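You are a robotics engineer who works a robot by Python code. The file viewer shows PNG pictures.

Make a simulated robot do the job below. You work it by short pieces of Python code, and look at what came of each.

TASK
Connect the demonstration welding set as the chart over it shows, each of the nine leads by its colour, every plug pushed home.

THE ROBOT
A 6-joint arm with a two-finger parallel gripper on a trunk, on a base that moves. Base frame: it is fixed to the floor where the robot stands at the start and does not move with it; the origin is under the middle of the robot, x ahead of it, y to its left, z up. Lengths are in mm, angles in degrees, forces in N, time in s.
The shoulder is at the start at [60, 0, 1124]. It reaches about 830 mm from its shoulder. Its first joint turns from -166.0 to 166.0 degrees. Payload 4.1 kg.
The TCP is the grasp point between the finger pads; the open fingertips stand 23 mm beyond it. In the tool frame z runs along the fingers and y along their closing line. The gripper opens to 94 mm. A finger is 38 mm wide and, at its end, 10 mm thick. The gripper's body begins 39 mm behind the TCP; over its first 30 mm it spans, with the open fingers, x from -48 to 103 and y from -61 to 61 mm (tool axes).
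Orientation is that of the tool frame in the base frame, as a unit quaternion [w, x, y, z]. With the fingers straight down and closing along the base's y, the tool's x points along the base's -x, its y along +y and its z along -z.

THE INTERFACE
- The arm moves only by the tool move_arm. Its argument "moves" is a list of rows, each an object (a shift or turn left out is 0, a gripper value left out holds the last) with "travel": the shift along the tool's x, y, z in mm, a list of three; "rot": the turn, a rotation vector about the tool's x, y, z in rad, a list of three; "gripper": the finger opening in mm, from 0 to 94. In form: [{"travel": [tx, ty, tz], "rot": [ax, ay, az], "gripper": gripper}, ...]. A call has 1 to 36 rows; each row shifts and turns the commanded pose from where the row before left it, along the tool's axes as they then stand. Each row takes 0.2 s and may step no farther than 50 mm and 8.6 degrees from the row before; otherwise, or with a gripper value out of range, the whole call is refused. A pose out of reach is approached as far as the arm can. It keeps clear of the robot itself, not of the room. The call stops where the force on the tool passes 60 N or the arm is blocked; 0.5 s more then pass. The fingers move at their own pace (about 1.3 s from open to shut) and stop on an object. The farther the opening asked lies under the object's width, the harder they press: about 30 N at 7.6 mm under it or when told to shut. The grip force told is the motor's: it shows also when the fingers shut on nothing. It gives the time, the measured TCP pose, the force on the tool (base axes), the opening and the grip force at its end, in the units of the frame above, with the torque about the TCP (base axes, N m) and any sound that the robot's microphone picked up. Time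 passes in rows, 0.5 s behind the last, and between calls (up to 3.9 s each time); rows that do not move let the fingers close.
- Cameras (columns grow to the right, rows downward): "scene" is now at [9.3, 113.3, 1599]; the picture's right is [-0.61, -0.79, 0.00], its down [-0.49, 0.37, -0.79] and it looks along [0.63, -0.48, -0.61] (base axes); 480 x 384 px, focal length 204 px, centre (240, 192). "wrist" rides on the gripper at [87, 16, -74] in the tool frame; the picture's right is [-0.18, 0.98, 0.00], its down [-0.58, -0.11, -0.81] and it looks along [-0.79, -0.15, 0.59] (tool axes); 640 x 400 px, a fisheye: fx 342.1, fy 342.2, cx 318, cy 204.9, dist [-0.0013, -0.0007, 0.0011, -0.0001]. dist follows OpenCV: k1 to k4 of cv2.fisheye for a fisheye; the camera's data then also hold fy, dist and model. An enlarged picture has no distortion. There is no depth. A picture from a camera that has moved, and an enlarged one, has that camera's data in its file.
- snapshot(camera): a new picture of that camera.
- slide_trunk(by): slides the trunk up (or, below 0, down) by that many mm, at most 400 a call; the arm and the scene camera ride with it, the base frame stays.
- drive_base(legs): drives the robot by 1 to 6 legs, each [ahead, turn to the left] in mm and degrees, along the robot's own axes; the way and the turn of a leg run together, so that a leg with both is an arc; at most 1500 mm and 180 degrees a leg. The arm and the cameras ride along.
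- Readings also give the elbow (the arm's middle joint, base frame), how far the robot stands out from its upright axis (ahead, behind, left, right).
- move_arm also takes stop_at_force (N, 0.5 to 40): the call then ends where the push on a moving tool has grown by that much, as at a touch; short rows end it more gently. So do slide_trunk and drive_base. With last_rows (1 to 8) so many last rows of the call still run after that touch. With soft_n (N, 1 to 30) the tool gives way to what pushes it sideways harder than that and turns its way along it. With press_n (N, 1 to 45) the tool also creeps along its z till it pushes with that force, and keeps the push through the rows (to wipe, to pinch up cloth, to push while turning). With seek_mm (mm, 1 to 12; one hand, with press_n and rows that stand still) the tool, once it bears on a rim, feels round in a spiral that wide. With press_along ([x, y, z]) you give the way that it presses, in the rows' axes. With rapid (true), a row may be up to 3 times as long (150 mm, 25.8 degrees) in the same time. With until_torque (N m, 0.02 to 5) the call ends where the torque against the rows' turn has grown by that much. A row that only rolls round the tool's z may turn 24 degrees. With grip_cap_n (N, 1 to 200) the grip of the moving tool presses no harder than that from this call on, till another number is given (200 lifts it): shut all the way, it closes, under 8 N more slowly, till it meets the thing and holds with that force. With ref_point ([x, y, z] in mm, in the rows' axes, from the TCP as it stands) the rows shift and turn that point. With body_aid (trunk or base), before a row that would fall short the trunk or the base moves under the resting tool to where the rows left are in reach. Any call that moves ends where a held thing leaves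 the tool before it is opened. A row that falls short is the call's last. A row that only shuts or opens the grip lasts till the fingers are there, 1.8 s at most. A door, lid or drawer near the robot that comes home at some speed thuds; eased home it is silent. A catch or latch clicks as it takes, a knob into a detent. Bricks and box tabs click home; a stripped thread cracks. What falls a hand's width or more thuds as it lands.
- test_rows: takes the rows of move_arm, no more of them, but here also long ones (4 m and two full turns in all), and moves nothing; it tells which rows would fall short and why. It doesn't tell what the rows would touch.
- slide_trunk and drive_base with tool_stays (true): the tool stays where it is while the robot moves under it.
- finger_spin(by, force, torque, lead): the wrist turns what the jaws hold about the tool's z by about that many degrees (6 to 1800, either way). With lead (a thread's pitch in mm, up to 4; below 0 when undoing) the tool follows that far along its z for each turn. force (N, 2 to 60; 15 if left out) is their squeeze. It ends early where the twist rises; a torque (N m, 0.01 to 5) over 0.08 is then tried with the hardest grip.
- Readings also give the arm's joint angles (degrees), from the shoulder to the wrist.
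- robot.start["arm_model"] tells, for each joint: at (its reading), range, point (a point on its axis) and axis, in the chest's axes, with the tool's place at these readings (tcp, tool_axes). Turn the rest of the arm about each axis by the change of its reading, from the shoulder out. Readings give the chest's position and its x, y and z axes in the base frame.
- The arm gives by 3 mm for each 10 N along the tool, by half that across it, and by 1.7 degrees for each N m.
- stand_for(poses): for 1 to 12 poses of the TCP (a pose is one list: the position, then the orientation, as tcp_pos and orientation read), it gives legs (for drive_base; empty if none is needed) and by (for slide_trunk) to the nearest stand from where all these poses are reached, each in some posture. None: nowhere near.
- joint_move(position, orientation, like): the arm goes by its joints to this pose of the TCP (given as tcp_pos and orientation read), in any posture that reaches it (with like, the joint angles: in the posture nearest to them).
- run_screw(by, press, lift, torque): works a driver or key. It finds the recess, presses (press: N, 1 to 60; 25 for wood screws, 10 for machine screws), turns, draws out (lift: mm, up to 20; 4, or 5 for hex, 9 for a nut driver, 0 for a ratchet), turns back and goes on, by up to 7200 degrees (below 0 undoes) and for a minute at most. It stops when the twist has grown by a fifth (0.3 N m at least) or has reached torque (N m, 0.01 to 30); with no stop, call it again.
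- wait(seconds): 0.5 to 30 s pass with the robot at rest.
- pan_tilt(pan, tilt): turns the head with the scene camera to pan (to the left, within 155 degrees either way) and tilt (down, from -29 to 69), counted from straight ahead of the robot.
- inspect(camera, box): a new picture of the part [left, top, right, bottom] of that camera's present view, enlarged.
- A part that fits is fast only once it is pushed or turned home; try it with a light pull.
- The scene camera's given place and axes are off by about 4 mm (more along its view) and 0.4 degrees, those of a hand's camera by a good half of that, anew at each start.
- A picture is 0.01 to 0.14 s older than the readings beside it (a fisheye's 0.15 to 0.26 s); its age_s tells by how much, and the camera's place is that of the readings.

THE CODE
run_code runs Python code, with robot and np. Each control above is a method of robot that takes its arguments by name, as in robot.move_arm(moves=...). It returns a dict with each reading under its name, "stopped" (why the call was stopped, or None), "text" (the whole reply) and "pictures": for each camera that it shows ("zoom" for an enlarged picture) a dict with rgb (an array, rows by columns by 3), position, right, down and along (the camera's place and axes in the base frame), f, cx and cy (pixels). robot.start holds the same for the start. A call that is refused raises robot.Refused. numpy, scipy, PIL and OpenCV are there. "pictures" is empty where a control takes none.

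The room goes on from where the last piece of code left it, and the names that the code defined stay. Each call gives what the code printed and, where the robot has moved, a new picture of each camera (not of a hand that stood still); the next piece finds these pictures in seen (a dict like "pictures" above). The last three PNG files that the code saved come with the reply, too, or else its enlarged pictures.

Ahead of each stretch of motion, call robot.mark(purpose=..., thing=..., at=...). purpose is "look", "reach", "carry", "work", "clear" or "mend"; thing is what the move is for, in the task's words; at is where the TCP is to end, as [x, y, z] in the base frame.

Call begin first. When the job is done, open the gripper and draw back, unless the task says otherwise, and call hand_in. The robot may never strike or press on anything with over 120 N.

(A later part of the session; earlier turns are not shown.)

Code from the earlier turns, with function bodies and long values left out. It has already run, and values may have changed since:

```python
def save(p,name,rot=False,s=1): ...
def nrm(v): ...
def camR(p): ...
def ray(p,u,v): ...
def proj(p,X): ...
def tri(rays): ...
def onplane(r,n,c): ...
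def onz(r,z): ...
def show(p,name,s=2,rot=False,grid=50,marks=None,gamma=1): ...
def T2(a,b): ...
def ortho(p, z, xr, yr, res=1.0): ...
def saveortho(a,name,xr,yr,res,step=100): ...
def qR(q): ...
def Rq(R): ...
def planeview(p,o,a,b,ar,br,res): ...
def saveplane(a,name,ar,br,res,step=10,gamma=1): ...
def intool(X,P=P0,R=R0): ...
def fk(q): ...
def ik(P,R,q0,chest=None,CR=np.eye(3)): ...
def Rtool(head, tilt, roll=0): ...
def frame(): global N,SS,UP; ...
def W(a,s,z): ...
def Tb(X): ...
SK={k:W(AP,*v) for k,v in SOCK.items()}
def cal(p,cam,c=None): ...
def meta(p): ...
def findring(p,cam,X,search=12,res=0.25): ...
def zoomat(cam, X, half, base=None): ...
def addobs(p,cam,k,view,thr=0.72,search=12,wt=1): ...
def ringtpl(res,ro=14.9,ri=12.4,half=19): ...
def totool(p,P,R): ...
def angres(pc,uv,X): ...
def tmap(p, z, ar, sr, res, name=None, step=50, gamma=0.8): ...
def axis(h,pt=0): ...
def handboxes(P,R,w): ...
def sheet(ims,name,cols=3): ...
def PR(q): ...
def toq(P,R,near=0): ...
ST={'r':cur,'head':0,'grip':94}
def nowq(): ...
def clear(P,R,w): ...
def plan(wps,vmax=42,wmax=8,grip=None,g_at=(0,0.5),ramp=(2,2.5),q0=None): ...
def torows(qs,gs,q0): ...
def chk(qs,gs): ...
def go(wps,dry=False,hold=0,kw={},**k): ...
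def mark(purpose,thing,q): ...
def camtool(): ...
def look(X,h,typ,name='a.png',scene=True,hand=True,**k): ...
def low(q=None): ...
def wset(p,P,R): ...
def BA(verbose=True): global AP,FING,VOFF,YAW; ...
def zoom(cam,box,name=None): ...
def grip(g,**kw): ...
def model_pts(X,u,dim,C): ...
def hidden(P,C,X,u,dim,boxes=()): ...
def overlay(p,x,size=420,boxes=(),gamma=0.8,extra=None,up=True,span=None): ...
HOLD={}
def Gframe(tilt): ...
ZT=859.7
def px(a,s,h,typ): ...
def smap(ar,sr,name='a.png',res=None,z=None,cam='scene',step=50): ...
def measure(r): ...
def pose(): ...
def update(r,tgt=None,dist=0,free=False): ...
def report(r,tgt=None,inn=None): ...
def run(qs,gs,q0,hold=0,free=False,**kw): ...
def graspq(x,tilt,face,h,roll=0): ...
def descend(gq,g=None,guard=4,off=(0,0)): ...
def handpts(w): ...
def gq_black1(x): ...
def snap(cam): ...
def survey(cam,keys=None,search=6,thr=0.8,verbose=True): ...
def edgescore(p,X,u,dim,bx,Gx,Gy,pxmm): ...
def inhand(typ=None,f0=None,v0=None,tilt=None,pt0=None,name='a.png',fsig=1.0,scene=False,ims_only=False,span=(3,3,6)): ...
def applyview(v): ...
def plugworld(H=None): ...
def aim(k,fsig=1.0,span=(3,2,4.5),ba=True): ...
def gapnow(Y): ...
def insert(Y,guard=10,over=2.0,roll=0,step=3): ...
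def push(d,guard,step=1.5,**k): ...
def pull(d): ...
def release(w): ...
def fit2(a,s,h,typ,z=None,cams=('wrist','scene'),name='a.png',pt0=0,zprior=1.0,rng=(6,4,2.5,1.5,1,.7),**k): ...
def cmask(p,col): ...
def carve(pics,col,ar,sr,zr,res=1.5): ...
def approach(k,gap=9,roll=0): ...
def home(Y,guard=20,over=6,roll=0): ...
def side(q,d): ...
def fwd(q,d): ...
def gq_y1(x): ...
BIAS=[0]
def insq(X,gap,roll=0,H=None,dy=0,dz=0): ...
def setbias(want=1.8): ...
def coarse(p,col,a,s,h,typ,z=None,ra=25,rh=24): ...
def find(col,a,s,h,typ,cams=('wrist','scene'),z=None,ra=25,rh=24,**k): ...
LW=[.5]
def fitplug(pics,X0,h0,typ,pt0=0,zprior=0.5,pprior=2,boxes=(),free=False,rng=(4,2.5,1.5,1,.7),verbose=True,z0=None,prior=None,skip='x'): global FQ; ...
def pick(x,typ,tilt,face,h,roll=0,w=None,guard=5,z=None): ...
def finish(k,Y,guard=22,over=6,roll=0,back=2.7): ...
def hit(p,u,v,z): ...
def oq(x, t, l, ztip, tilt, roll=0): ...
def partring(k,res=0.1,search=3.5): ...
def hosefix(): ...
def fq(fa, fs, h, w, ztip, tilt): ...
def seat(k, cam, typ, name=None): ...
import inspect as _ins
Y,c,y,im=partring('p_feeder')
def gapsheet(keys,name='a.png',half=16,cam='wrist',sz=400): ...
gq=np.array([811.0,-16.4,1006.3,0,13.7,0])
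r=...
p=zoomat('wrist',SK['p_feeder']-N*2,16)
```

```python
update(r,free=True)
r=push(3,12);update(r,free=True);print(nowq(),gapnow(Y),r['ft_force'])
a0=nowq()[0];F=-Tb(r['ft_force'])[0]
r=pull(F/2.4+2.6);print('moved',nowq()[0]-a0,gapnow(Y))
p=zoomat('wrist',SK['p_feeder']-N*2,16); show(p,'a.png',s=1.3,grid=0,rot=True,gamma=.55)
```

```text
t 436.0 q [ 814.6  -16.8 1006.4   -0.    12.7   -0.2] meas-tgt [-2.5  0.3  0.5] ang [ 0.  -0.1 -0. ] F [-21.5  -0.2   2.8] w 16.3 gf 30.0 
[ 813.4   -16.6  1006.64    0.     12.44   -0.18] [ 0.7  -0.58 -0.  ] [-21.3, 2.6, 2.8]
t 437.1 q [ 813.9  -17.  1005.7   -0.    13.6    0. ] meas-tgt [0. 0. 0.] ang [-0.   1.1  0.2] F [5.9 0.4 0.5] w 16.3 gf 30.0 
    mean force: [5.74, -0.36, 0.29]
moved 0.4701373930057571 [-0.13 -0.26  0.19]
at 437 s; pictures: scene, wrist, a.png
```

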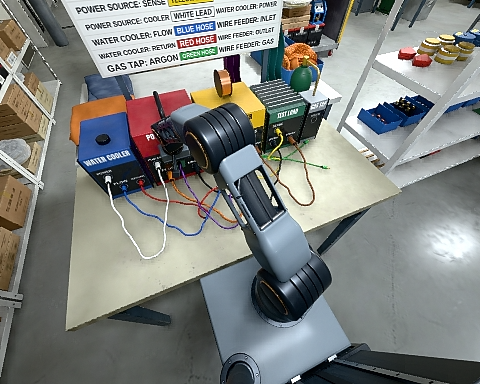

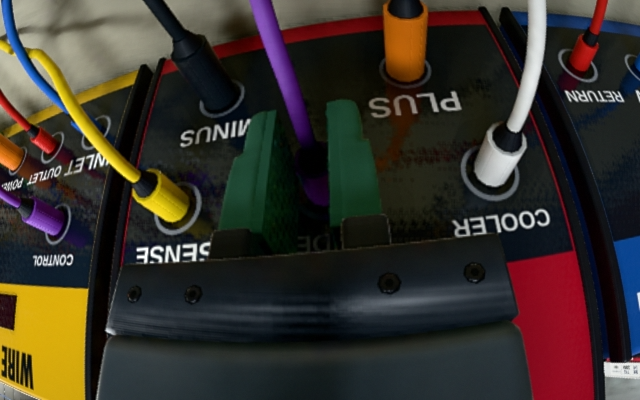

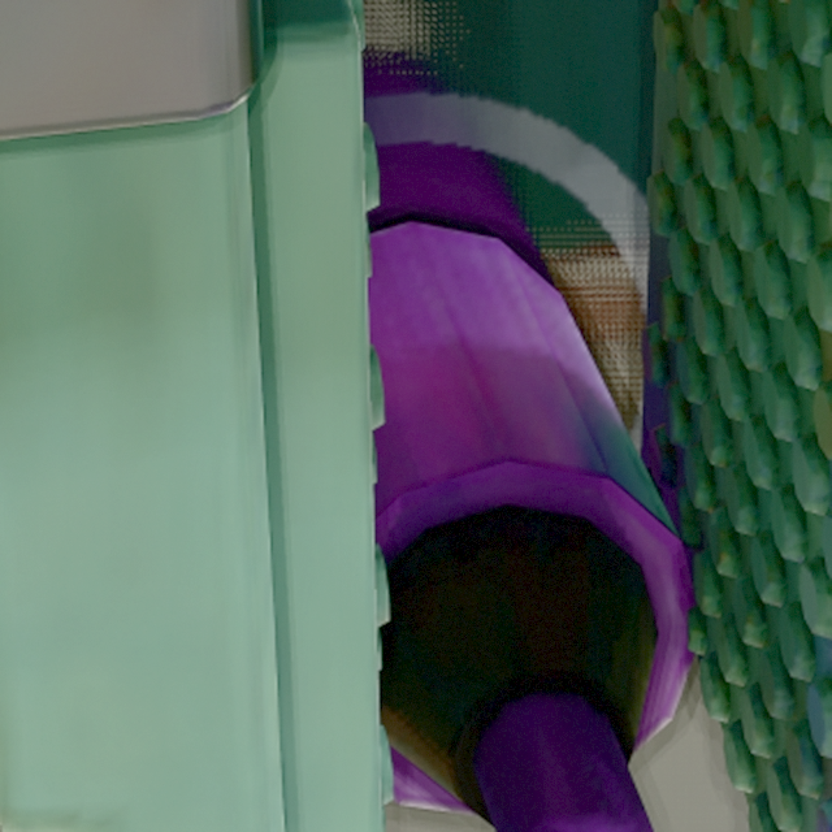

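```python
smap((520,880),(-850,-250),'a.png')
p=zoom('scene',[255,105,345,190]);show(p,'b.png',s=2,grid=0,gamma=.75)
LW[0]=.15
x=find('green',665,-625,-125,'hose',cams=('scene',),name='c.png')
```

```text
coarse 649.0 -638.0 -125 face [ 651.97 -639.7   866.55] head(table) -129.5 pitch -0.1  n 66 med 0.02
at 437 s; pictures: a.png, b.png, c.png
```

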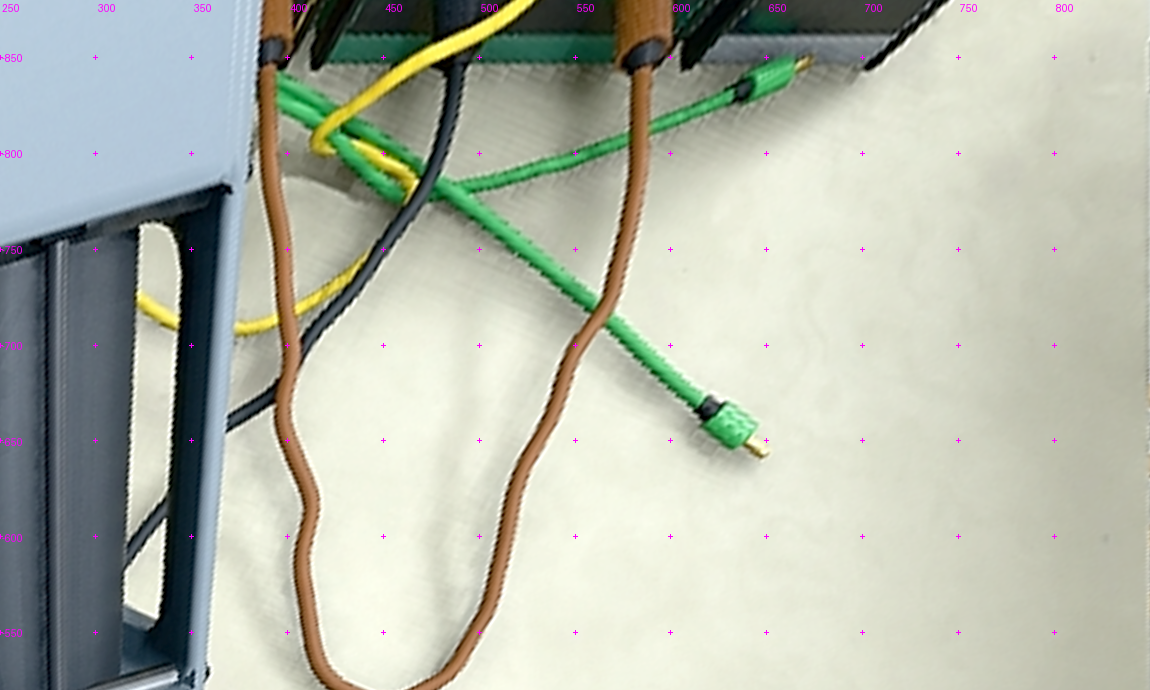

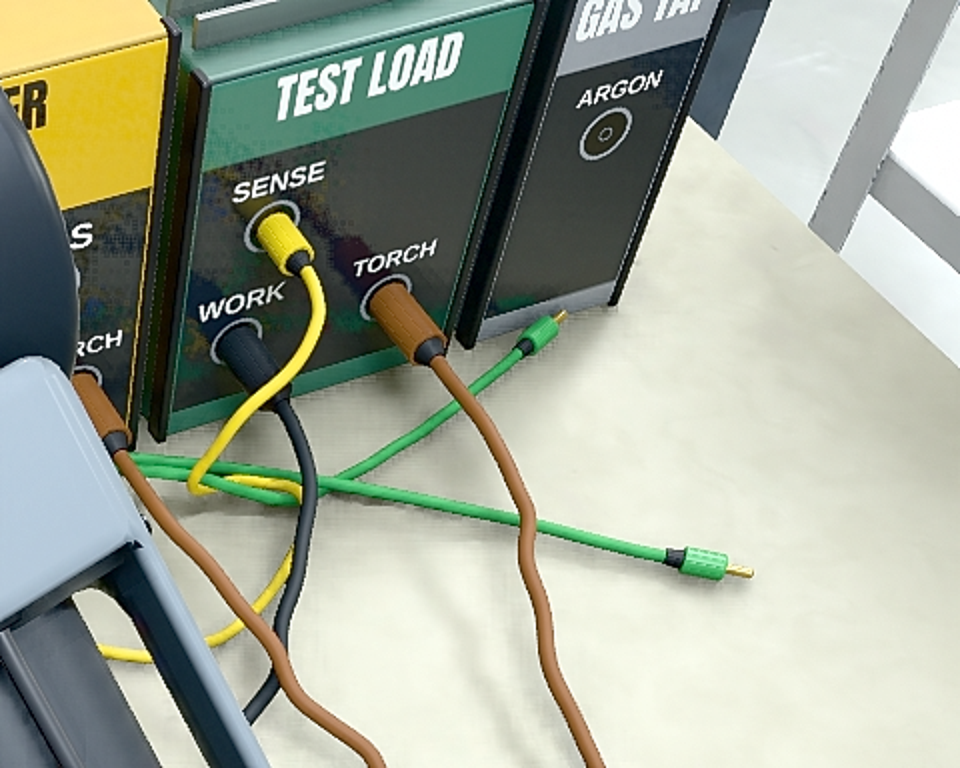

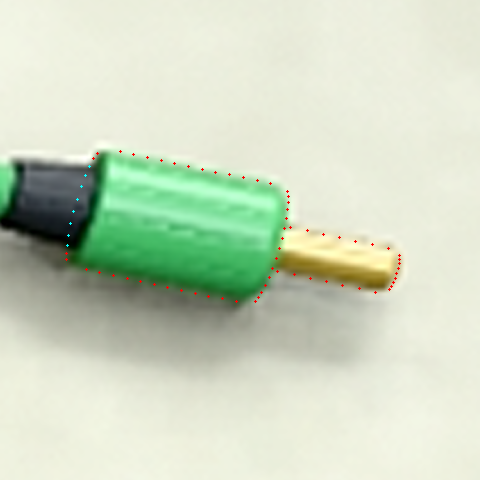

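```python
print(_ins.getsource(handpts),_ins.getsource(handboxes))
xg=x.copy();xg[2]=ZT+7*.98
gq=graspq(xg,10.4,37.4,8.0);print(gq.round(1))
P,R=PR(gq);Q=np.array([Tb(v) for v in P+handpts(24)@R.T])
for nm,(s0,z0,rad,a0) in dict(torch=(-547,917.3,11,797),work=(-457,917.3,11,797),sense=(-467,987.4,9,812)).items():
    A=np.array([[a,s0,z0] for a in np.linspace(a0-25,851,20)])
    d=np.linalg.norm(Q[:,None]-A[None],axis=2);i=np.unravel_index(d.argmin(),d.shape);print(nm,round(d.min()-rad,1),Q[i[0]].round(),A[i[1]].round())
print(Q.min(0).round(),Q.max(0).round())
q0=nowq()
wp=[q0+[-12,0,45,0,0,0],[740,-200,1085,-30,12,0],[680,-480,1040,-100,10.4,0],gq+[0,0,45,0,0,0]]
_=go(wp,dry=True)
_=go([gq+[-10,-12,25,0,3,0],[560,-720,950,-135,18,0],[400,-780,1000,-140,25,0],[230,-800,1060,-145,30,0],[60,-780,1120,-150,30,0]],q0=gq,dry=True)
```

```text
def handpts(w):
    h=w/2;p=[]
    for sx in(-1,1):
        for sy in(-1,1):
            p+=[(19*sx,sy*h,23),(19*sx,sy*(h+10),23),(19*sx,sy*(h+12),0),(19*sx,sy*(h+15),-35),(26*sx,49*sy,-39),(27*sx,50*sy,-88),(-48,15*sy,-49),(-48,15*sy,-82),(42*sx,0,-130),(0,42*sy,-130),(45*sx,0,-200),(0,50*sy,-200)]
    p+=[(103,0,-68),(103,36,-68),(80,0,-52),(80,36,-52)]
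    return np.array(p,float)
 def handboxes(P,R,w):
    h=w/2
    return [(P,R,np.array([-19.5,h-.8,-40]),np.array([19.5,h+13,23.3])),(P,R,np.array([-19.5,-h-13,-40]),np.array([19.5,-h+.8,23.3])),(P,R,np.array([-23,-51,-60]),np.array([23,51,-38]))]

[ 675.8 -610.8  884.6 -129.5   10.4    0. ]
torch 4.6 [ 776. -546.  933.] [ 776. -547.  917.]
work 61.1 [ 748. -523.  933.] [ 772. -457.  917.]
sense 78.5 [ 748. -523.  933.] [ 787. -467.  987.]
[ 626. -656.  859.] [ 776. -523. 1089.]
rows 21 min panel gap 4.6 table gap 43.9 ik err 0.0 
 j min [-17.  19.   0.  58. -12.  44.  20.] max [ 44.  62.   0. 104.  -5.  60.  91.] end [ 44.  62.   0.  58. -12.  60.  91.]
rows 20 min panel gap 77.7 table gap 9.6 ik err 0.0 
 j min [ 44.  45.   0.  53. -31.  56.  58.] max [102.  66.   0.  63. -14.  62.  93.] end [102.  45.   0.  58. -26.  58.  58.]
at 437 s; pictures: none, as the robot has not moved
```

```python
q=nowq()
mark('clear','purple lead plug at FEEDER',q+[-12,0,45,0,0,0])
run([q+[1.5,0,0,0,0,0]]*2,[29,29],q,free=True)
q0=nowq()
mark('reach','green hose plug',gq)
r=go([q0+[-10,0,42,0,0,0],[740,-200,1085,-30,12,0],[680,-480,1040,-100,10.4,0],gq+[0,0,42,0,0,0]],grip=24,g_at=(.5,1))
x=fit2(652,-639.7,-129.5,'hose',name='a.png',rng=(4,2.5,1.5,1,.7))
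```

```text
t 438.0 q [ 811.9  -16.5 1005.8    0.1   13.7    0. ] meas-tgt [0. 0. 0.] ang [ 0.1  0.1 -0. ] F [-0.1  0.3  0.2] w 29.5 gf 0.1 
rows 21 min panel gap 6.4 table gap 40.9 ik err 0.0 
 j min [-17.  19.   0.  58. -12.  44.  20.] max [ 44.  62.   0. 103.  -5.  60.  91.] end [ 44.  62.   0.  58. -12.  60.  91.]
t 442.7 q [ 674.9 -610.8  927.2 -129.7   10.5   -0.1] meas-tgt [-1.4  0.1  0.9] ang [-0.2  0.1 -0.1] F [ 0.5 -0.   0.2] w 23.3 gf 0.0 
face [ 652.57 -640.26  866.06] head(table) -128.5 pitch 0.9  n 83 med 0.07
at 443 s; pictures: scene, wrist, a.png
```

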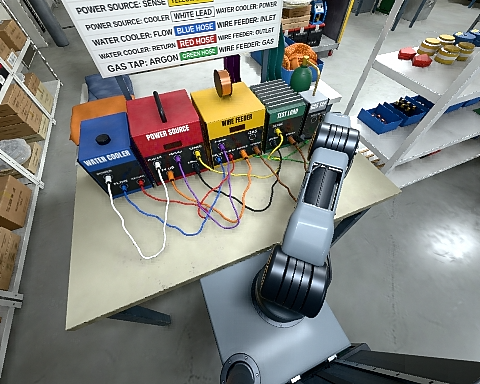

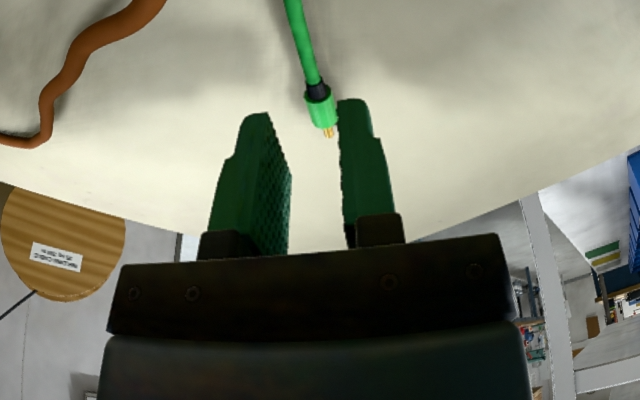

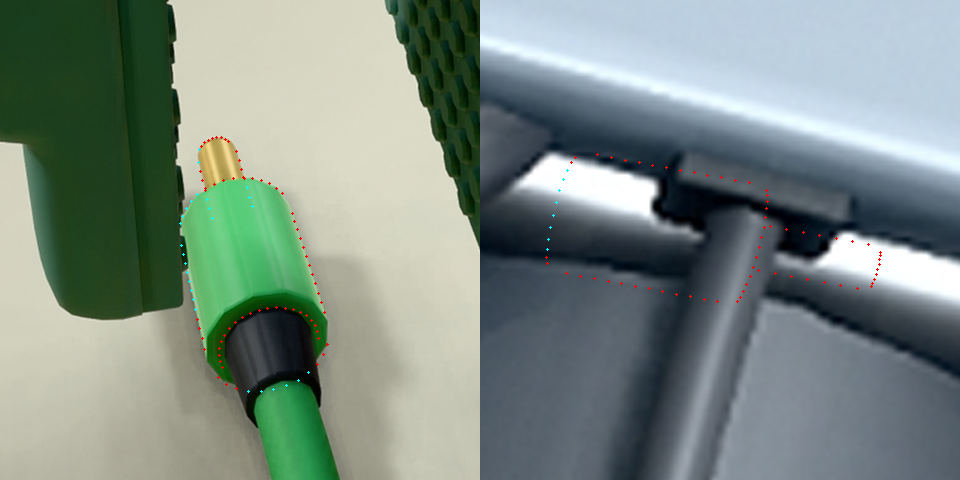

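```python
x=fit2(652.5,-640.2,-128.5,'hose',cams=('wrist',),name='b.png',rng=(2.5,1.5,1,.7),zprior=.4)
ok=pick(x,'hose',10.4,37.4,8.0,w=24,guard=6);print(ok)
p=zoom('scene',[150,120,300,230]);show(p,'c.png',s=2,grid=0,gamma=.75)
```

```text
face [ 652.88 -639.92  866.41] head(table) -128.6 pitch 0.7  n 69 med 0.06
t 444.9 q [ 675.9 -611.1  885.5 -128.6   10.5    0. ] meas-tgt [-0.7 -1.   2.1] ang [0.  0.1 0. ] F [-0.3  0.2  2.1] w 23.3 gf 0.1 
t 445.8 q [ 675.9 -611.1  885.5 -128.6   10.5    0. ]  F [-1.2  0.5  5.1] w 12.5 gf 29.7 
    mean force: [-0.7, 0.8, 4.32]
in hand: face f 38.48 y 0.08 v -19.97 pitch 1.6 score 0.80
True
at 446 s; pictures: scene, wrist, b.png, a.png, c.png
```

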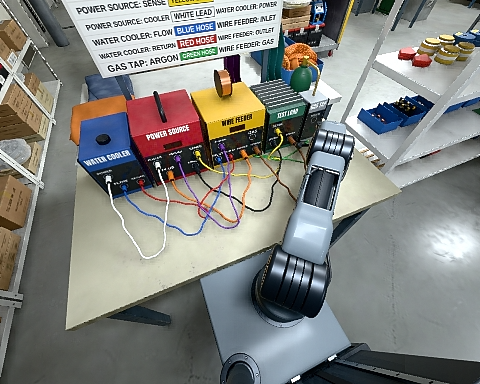

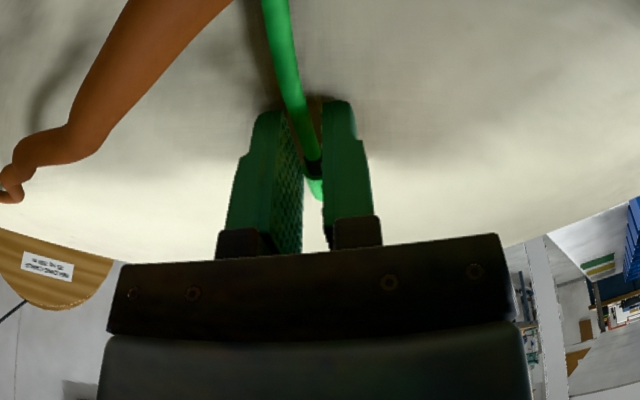

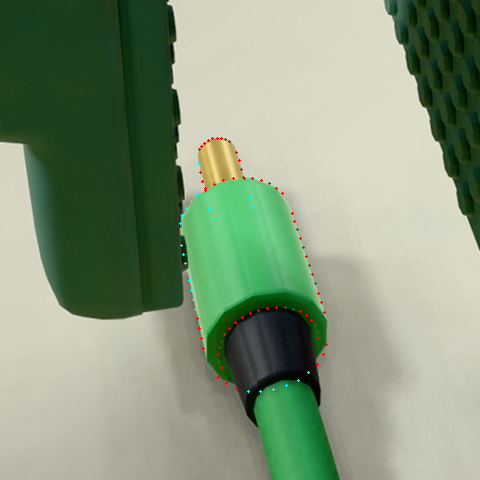

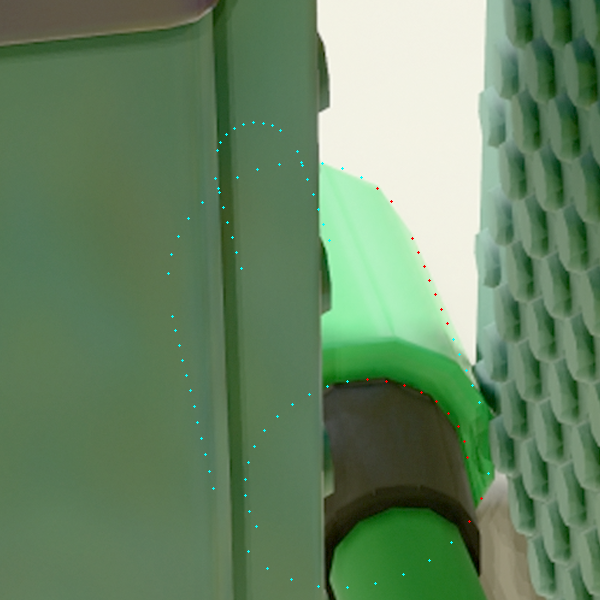

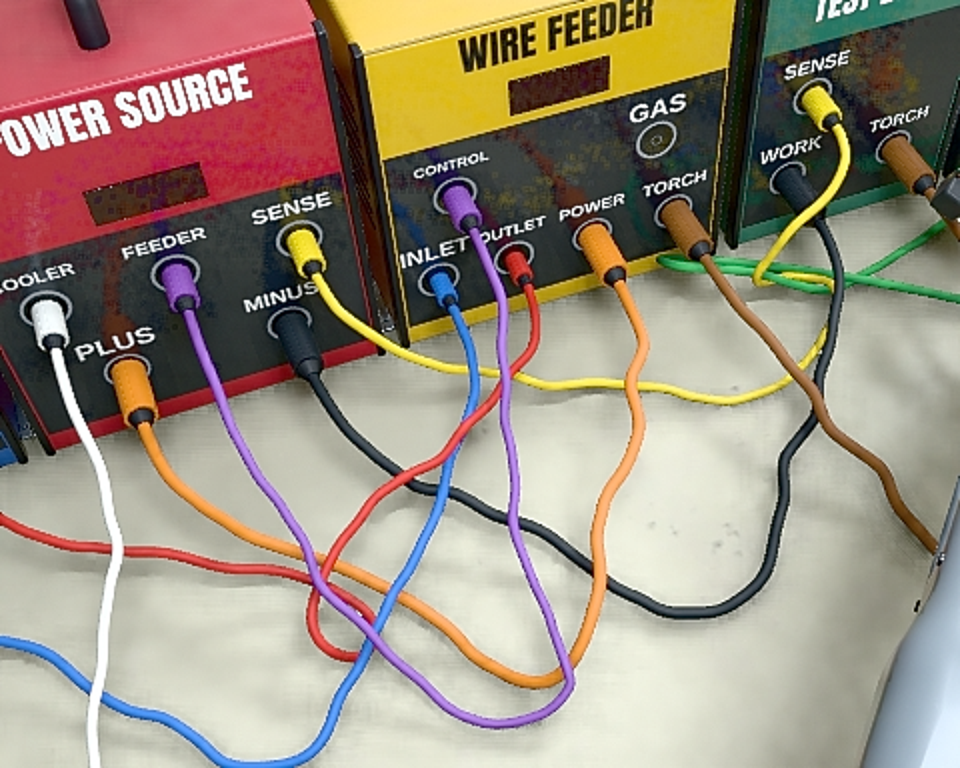

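```python
HG=dict(HOLD)
q0=nowq();qe=[495,-775,945,-135,18,0]
mark('carry','green hose (draw it out from under the other leads)',[60,-780,1120])
r=go([q0+[-14,-16,18,0,0,0],qe],vmax=28)
p=zoom('scene',[235,115,345,200]);show(p,'c.png',s=2,grid=0,gamma=.75)
```

```text
rows 12 min panel gap 79.6 table gap 5.4 ik err 0.0 
 j min [ 44.  63.   0.  43. -19.  57.  78.] max [ 64.  69.   0.  57. -12.  64.  91.] end [ 64.  69.   0.  43. -19.  64.  78.]
t 448.5 q [ 495.2 -774.7  944.8 -134.9   18.     0. ] meas-tgt [ 0.4  0.6 -0.4] ang [0.1 0.  0. ] F [-0.8  1.2 -0.1] w 12.5 gf 29.9
at 449 s; pictures: scene, wrist, c.png
```

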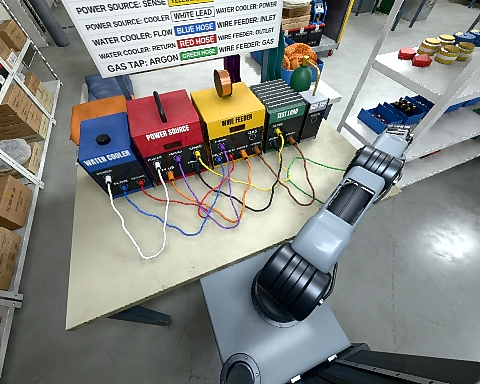

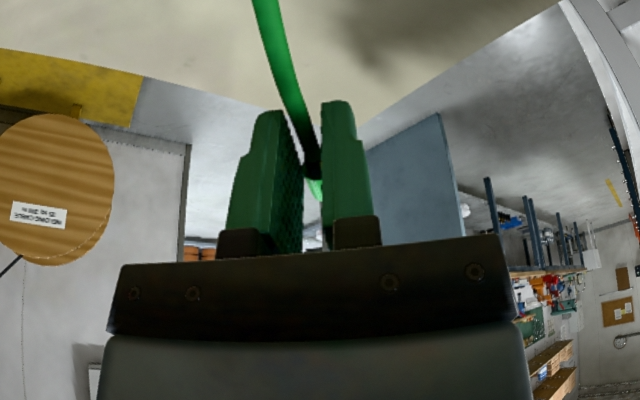

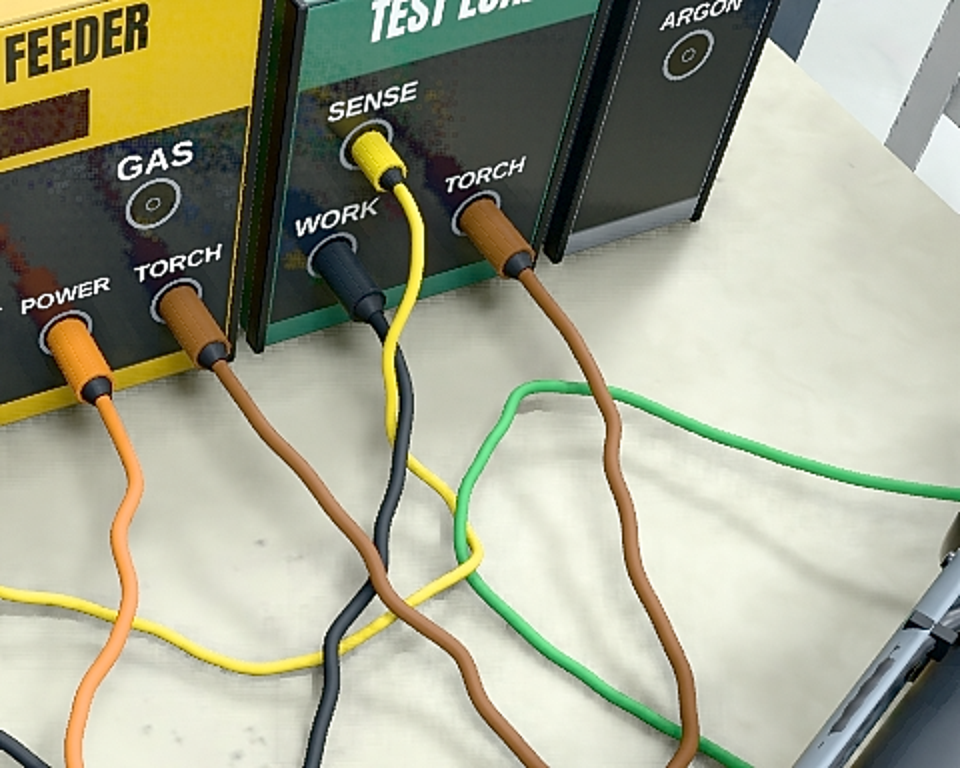

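```python
smap((400,880),(-880,-250),'a.png')
p=zoom('scene',[270,120,400,230]);show(p,'b.png',s=2,grid=0,gamma=.75)
```

```text
at 449 s; pictures: a.png, b.png
```

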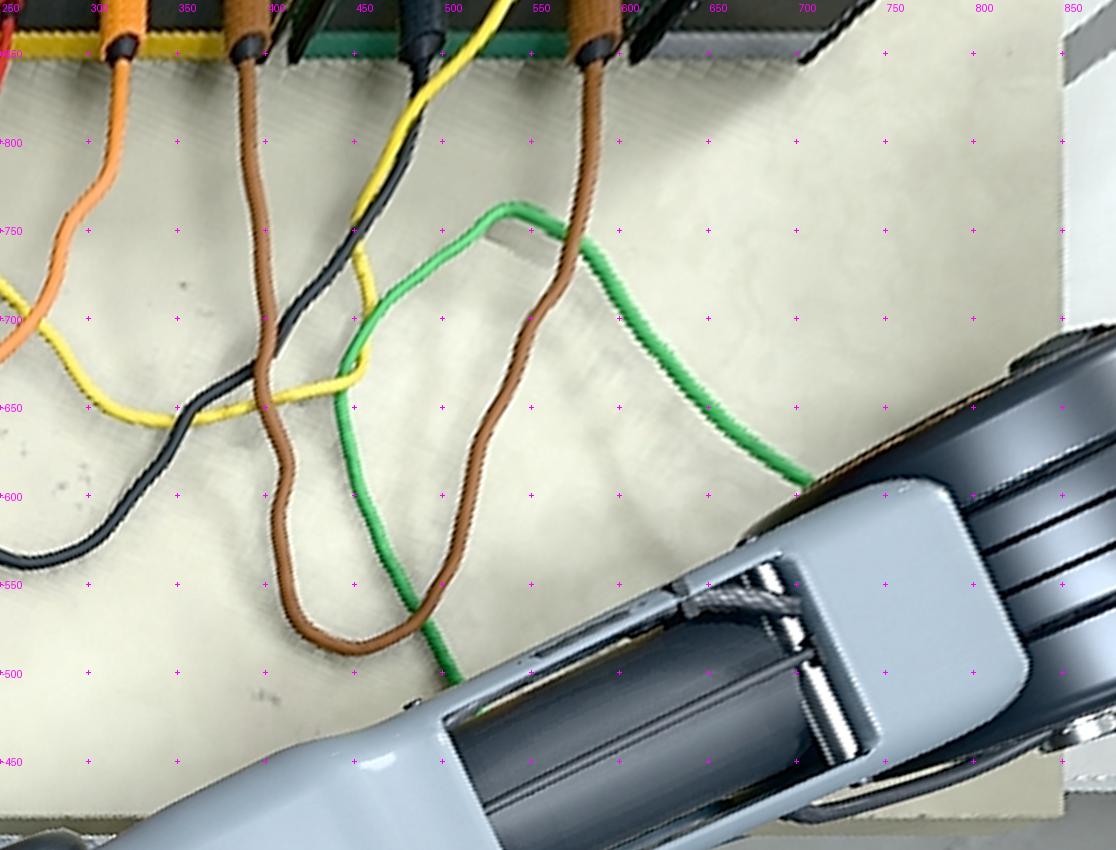

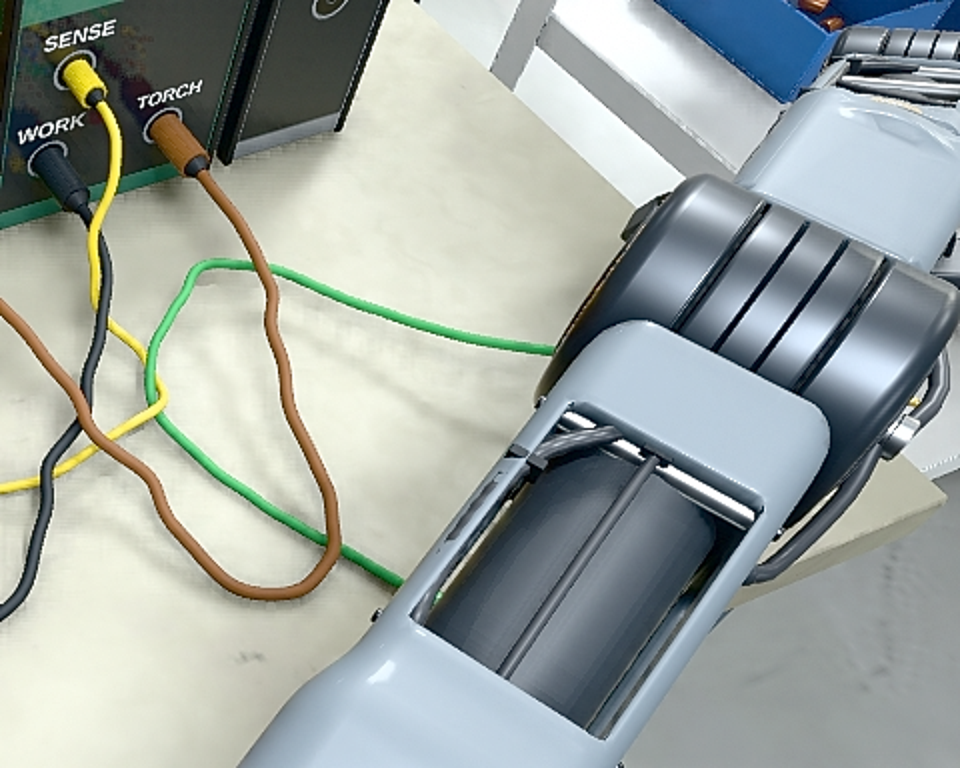

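```python
r=go([[380,-805,990,-141,23,0],[255,-815,1055,-147,28,0]],vmax=30)
smap((400,880),(-880,-250),'a.png')
```

```text
rows 11 min panel gap 254.1 table gap 60.0 ik err 0.0 
 j min [ 65.  54.   0.  44. -28.  61.  74.] max [ 84.  68.   0.  53. -19.  63.  78.] end [ 84.  54.   0.  53. -28.  62.  74.]
t 451.2 q [ 255.5 -815.  1054.9 -147.1   28.    -0. ] meas-tgt [ 1.1 -0.1 -0.3] ang [-0.1 -0.  -0. ] F [-0.1 -0.4 -0.3] w 12.5 gf 29.5
at 451 s; pictures: scene, wrist, a.png
```

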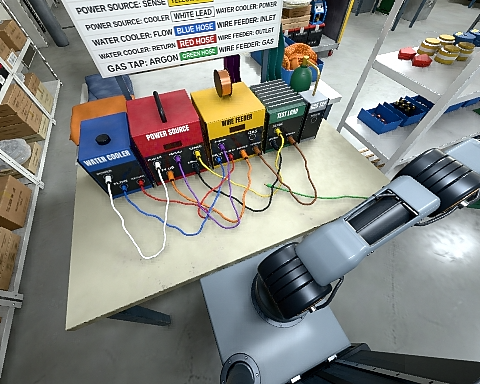

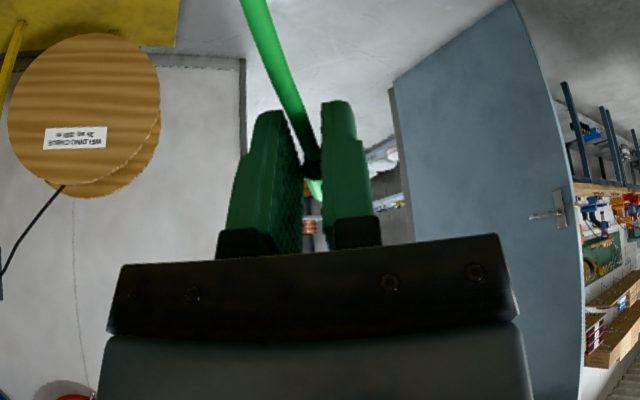

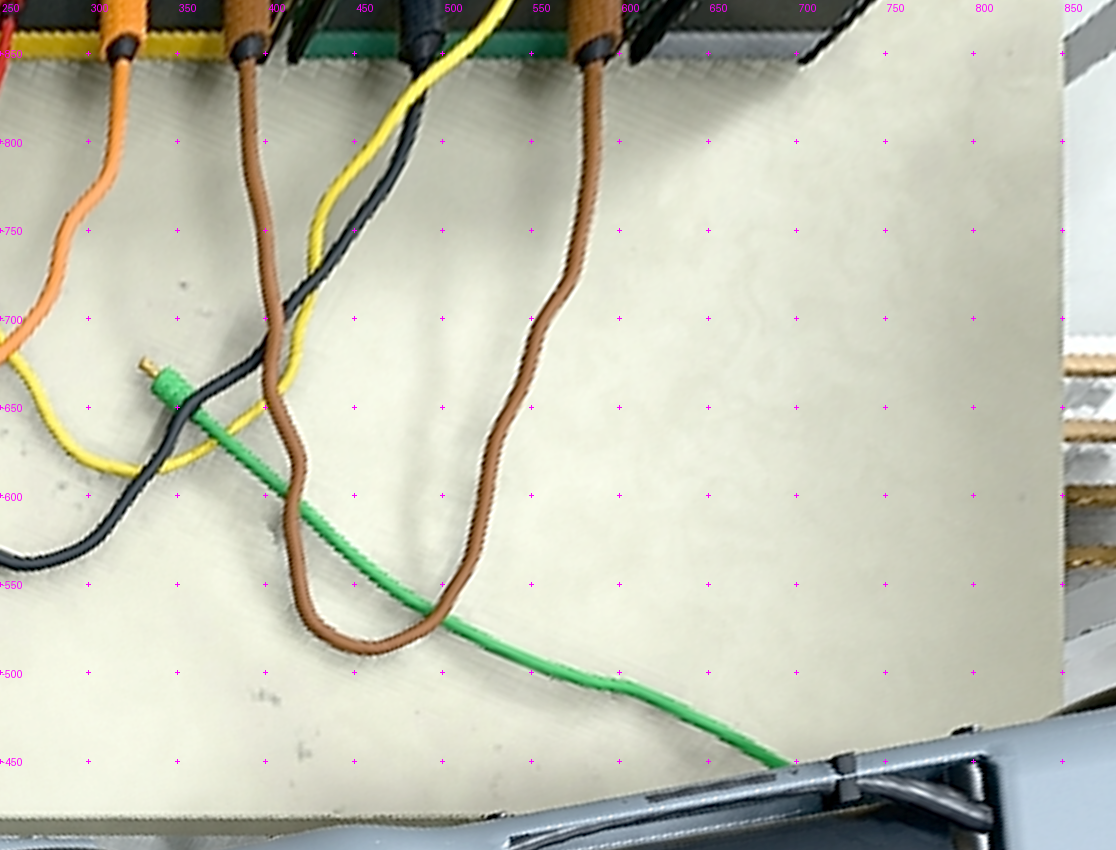

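```python
wp=[[290,-890,1200,-127,52,0],[370,-870,1370,-102,73,0],[455,-790,1495,-80,84,0]]
_=go(wp,dry=True,vmax=32)
qs,gs,q0=_
print(robot.test_rows(moves=torows(qs,gs,q0))['text'][:600])
```

```text
rows 19 min panel gap 465.2 table gap 173.0 ik err 0.0 
 j min [ 70.  24.   0.  22. -49.  23.  25.] max [ 84.  64.   0.  51. -25.  66.  73.] end [ 70.  24.   0.  51. -25.  23.  25.]
every row is in reach
at 451 s; pictures: scene, wrist
```

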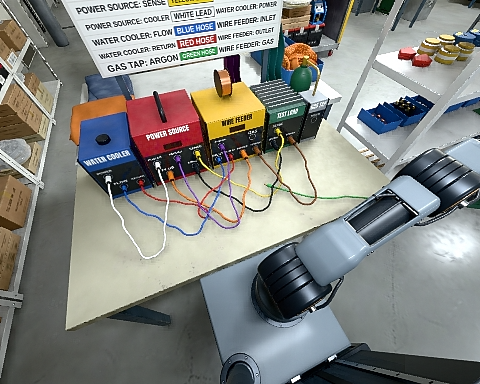

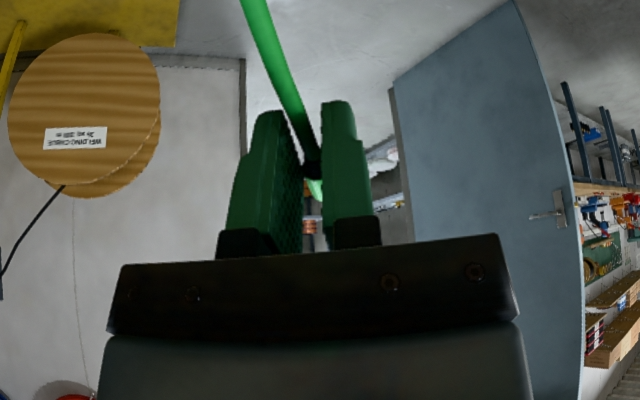

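```python
wp=[[285,-860,1200,-127,52,0],[365,-845,1365,-102,74,0],[455,-785,1495,-80,84,0]]
mark('carry','green hose (lift its tail clear of the brown lead)',wp[-1])
r=go(wp,vmax=32)
smap((400,880),(-880,-250),'a.png')
```

```text
rows 18 min panel gap 468.2 table gap 174.4 ik err 0.0 
 j min [ 70.  23.   0.  47. -57.  22.  26.] max [ 84.  54.   0.  58. -27.  62.  73.] end [ 70.  23.   0.  53. -27.  22.  26.]
t 455.5 q [ 455.6 -784.5 1494.4  -79.8   84.1   -0. ] meas-tgt [ 1.2  1.  -1.2] ang [ 0.2  0.1 -0. ] F [-0.3 -0.7 -0.4] w 12.5 gf 30.1
at 456 s; pictures: scene, wrist, a.png
```

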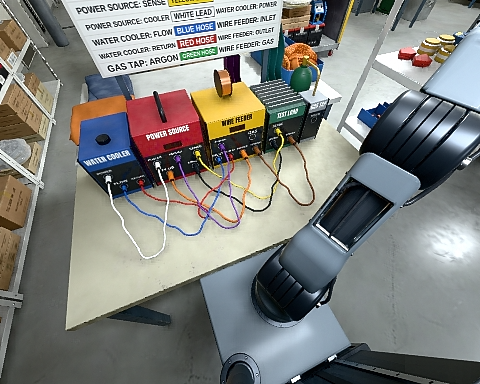

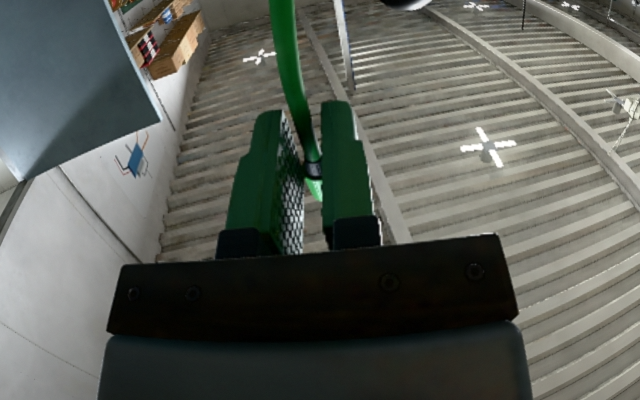

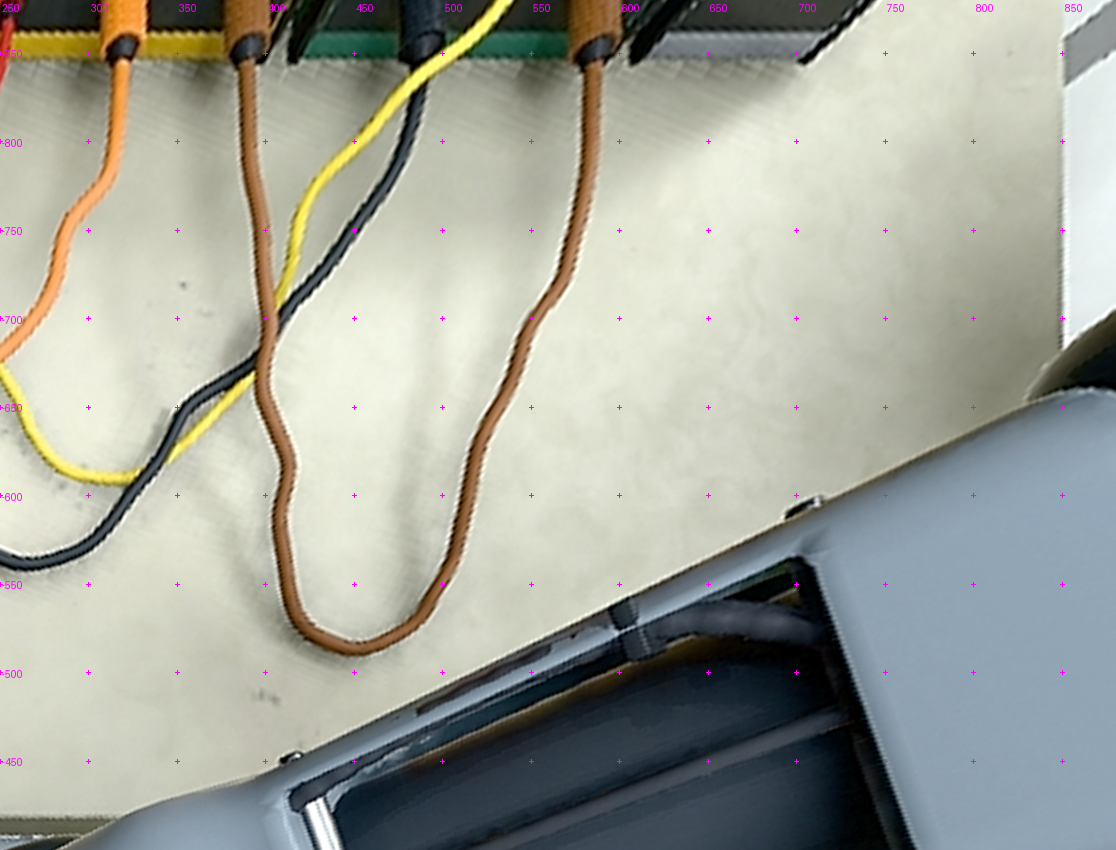

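```python
HOLD.update(f=38.2,v=-19.8,pt=1.6)
BIAS[0]=3.0
for b in (2,2.5,3,3.5,4):
    BIAS[0]=b;print(b,round(clear(*PR(insq(SK['f_gas'],0)),12.4)[0],2))
BIAS[0]=3.0
qs_=insq(SK['f_gas'],26);print(qs_.round(1))
wp=[[555,-745,1590,-65,112,0],[560,-660,1555,-58,100,0],[530,-560,1430,-48,75,0],[555,-440,1270,-28,46,0],[665,-365,1105,-8,22,0],qs_+[-22,0,10,0,1,0],qs_]
qs,gs,q0=go(wp,dry=True,vmax=36)
for i in range(0,len(qs),36): pass
print(robot.test_rows(moves=torows(qs,gs,q0)[:36])['text'][:600])
```

```text
2 0.34
2.5 1.01
3 1.67
3.5 2.34
4 3.0
[ 786.7 -346.7 1005.8    0.    11.8    0. ]
rows 30 min panel gap 27.7 table gap 119.7 ik err 22.2 
 j min [  22.  -18.    0.   42. -164.  -42.   27.] max [ 69.  38.   0. 122. -28.  20. 164.] end [  22.   38.    0.   89. -164.  -42.  146.]
would fall short: row 25, 28 (row 25: joint 4 at its end (1 is at the shoulder); short by 12.0 mm and 2.0 degrees; another posture of the arm reaches the last pose; with body_aid the robot looks for a place from which the rows are in reach)
at 457 s; pictures: scene, wrist
```

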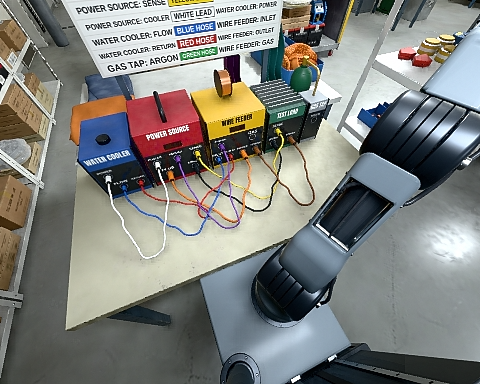

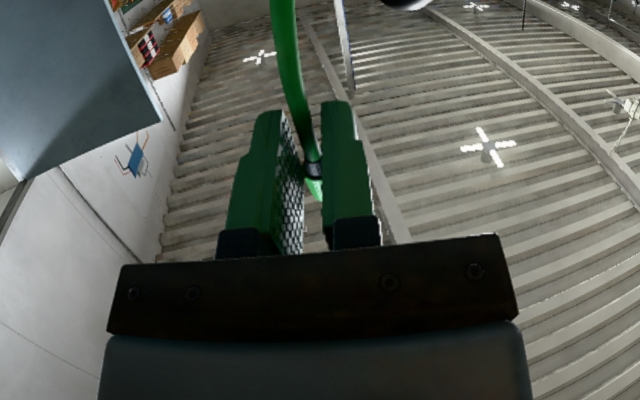

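```python
def joints(qs):
    r=ST['r'];j=np.array(r['joint angles'],float);J=[]
    for q in qs:
        j,e=ik(*PR(q),j,np.array(r['chest position']),np.array(r['chest axes']).T);J.append(np.r_[j,e])
    return np.array(J)
print(ST['r']['joint angles'])
for P in ([555,-745,1590],[550,-720,1590],[540,-700,1590]):
    for t in (70,80,90,100):
        qs,_,_=plan([P+[-65,t,0]]);print(P,t,joints(qs)[-1].round())
for P,h in (([560,-640,1555],-58),([530,-560,1430],-48),([555,-440,1270],-28)):
    for t in (20,35,50,65,80):
        qs,_,_=plan([[550,-720,1590,-65,85,0],P+[h,t,0]]);print(P,t,joints(qs)[-1].round())
```

```text
[69.9, 22.9, 0.0, 53.3, -26.5, 21.9, 25.8]
[555, -745, 1590] 70 [63. 37.  0. 13. -2. 52.  2. 48.]
[555, -745, 1590] 80 [62. 38.  0. 13. -3. 45.  2. 28.]
[555, -745, 1590] 90 [62. 39.  0. 13. -4. 37.  3.  9.]
[555, -745, 1590] 100 [62. 31.  0. 32. -8. 17.  7.  0.]
[550, -720, 1590] 70 [62. 35.  0. 13. -3. 56.  3. 35.]
[550, -720, 1590] 80 [62. 36.  0. 13. -4. 49.  3. 14.]
[550, -720, 1590] 90 [62. 28.  0. 30. -6. 32.  5.  0.]
[550, -720, 1590] 100 [ 62.  22.   0.  46. -15.  13.  14.   0.]
[540, -700, 1590] 70 [62. 33.  0. 13. -3. 60.  3. 24.]
[540, -700, 1590] 80 [61. 34.  0. 13. -4. 53.  3.  2.]
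[540, -700, 1590] 90 [61. 20.  0. 43. -7. 27.  6.  0.]
[540, -700, 1590] 100 [ 61.  16.   0.  55. -19.  10.  18.   0.]
[560, -640, 1555] 20 [58. 32.  0. 13. -0. 98.  0. 97.]
[560, -640, 1555] 35 [58. 31.  0. 13. -0. 89.  0. 63.]
[560, -640, 1555] 50 [58. 31.  0. 13. -0. 81.  0. 28.]
[560, -640, 1555] 65 [58. 22.  0. 31. -0. 62.  0.  0.]
[560, -640, 1555] 80 [58. 38.  0.  2. -0. 67.  0. 38.]
[530, -560, 1430] 20 [57. 19.  0. 44.  3. 98. -8.  0.]
[530, -560, 1430] 35 [ 58.  39.   0.   2.   6. 113.  -7.  48.]
[530, -560, 1430] 50 [ 59.  -3.   0.  81.  11.  53. -14.   0.]
[530, -560, 1430] 65 [ 60.  -9.   0.  94.  20.  33. -23.   0.]
[530, -560, 1430] 80 [ 60. -13.   0. 105.  56.  15. -58.   0.]
[555, -440, 1270] 20 [ 46.  -6.   0. 102.   7.  65. -20.   0.]
[555, -440, 1270] 35 [ 48. -13.   0. 113.  15.  48. -27.   0.]
[555, -440, 1270] 50 [ 51. -18.   0. 123.  33.  33. -44.   0.]
[555, -440, 1270] 65 [ 53. -21.   0. 132.  73.  24. -83.   0.]
[555, -440, 1270] 80 [  54.  -21.    0.  139.  121.   31. -130.    0.]
at 457 s; pictures: none, as the robot has not moved
```

```python
BIAS[0]=3.25;qs_=insq(SK['f_gas'],26)
wp=[[590,-682,1583,-58,90,0],[553,-638,1533,-58,70,0],[520,-560,1415,-52,48,0],[550,-445,1270,-32,28,0],[668,-368,1110,-10,15,0],qs_+[-22,0,10,0,.5,0],qs_]
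qs,gs,q0=go(wp,dry=True,vmax=34)
print(np.c_[np.array(qs).round(),joints(qs).round()].astype(int))
print(robot.test_rows(moves=torows(qs,gs,q0)[:36])['text'][:600])
```

```text
rows 32 min panel gap 28.0 table gap 119.4 ik err 0.0 
 j min [ 20. -10.   0.  36. -25.  22. -26.] max [ 69.  39.   0. 113.   9.  56.  24.] end [ 20.  39.   0.  87.   6.  43. -24.]
[[ 463 -781 1500  -79   85    0   69   23    0   52  -25   22   24    0]
 [ 483 -772 1515  -76   86    0   68   23    0   50  -21   23   20    0]
 [ 508 -759 1533  -72   87    0   66   24    0   46  -16   24   15    0]
 [ 533 -745 1550  -68   88    0   64   25    0   42  -11   25   10    0]
 [ 558 -729 1565  -64   89    0   62   26    0   38   -5   27    5    0]
 [ 580 -707 1578  -60   90    0   59   26    0   36   -1   28    1    0]
 [ 589 -677 1582  -58   90    0   57   20    0   44   -2   26    1    0]
 [ 575 -660 1565  -58   82    0   57   15    0   50   -1   33    1    0]
 [ 560 -647 1546  -58   74    0   58   13    0   53    1   41   -1    0]
 [ 548 -629 1521  -58   67    0   59    9    0   58    1   46   -1    0]
 [ 537 -612 1495  -57   61    0   59    5    0   65    3   49   -3    0]
 [ 528 -595 1468  -56   57    0   59    1    0   72    4   50   -5    0]
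 [ 522 -577 1440  -54   52    0   59   -2    0   78    6   52   -7    0]
 [ 520 -559 1413  -52   48    0   59   -4    0   84    6   53   -9    0]
 [ 522 -538 1387  -49   44    0   57   -6    0   89    7   54  -10    0]
 [ 525 -517 1362  -46   40    0   56   -8    0   94    8   55  -12    0]
 [ 531 -495 1337  -42   36    0   54   -9    0   98    8   56  -14    0]
 [ 537 -475 1312  -38   33    0   51  -10    0  102    9   56  -16    0]
 [ 545 -455 1286  -34   30    0   49  -10    0  106    9   56  -18    0]
 [ 554 -438 1259  -30   27    0   46  -10    0  109    9   55  -19    0]
 [ 568 -423 1232  -27   24    0   43   -8    0  112    8   53  -20    0]
 [ 585 -409 1207  -23   22    0   40   -5    0  113    8   52  -20    0]
 [ 604 -397 1183  -20   20    0   36   -2    0  113    7   50  -21    0]
 [ 624 -386 1159  -16   18    0   33    2    0  112    7   49  -21    0]
 [ 646 -376 1135  -13   16    0   31    7    0  111    7   47  -22    0]
 [ 667 -368 1111  -10   15    0   28   12    0  109    7   45  -22    0]
 [ 689 -361 1087   -7   14    0   26   17    0  107    7   44  -24    0]
 [ 711 -355 1062   -4   14    0   24   22    0  103    7   42  -25    0]
 [ 734 -350 1039   -2   13    0   23   27    0  100    7   41  -26    0]
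 [ 760 -347 1019    0   13    0   21   33    0   94    7   41  -26    0]
 [ 779 -347 1008    0   12    0   20   37    0   89    6   43  -25    0]
 [ 787 -347 1006    0   12    0   20   39    0   87    6   43  -24    0]]
every row is in reach
at 457 s; pictures: scene, wrist
```

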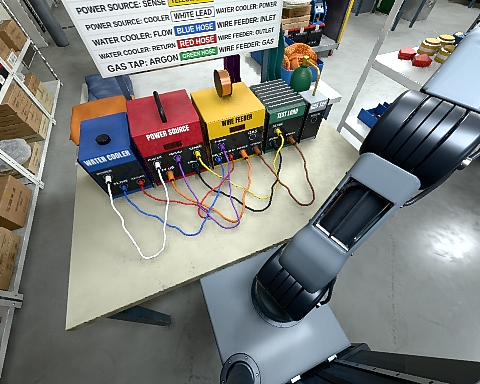

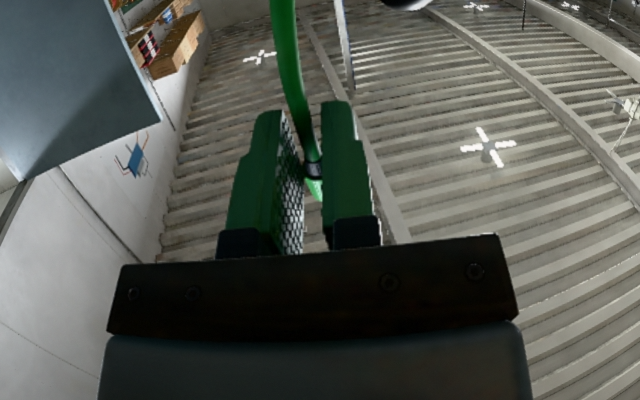

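```python
mark('carry','green hose plug to WIRE FEEDER: GAS',qs_)
r=go(wp,vmax=31)
Y=aim('f_gas',span=(1.5,1.5,3))
smap((400,880),(-880,-250),'b.png')
```

```text
rows 35 min panel gap 28.0 table gap 119.4 ik err 0.0 
 j min [ 20. -10.   0.  35. -25.  22. -26.] max [ 69.  39.   0. 113.   9.  56.  24.] end [ 20.  39.   0.  87.   6.  43. -24.]
t 464.1 q [ 786.7 -346.7 1006.3   -0.2   12.     0.1] meas-tgt [0.2 0.  1.2] ang [-0.2 -0.   0.1] F [-0.3  0.9 -1.1] w 12.5 gf 30.0 
wrist {'g_argon': (0.91, [0.2, 0.3])}
in hand: face f 38.51 y 0.12 v -19.51 pitch 2.6 score 0.83
ring fit 0.98 shift (right,down,scale) [0.54 0.56 1.  ] | tip - hole (a,s,z) [-11.65   0.48   2.  ] axis [-0.2  4.2] AP 851.3
at 468 s; pictures: scene, wrist, a.png, b.png
```

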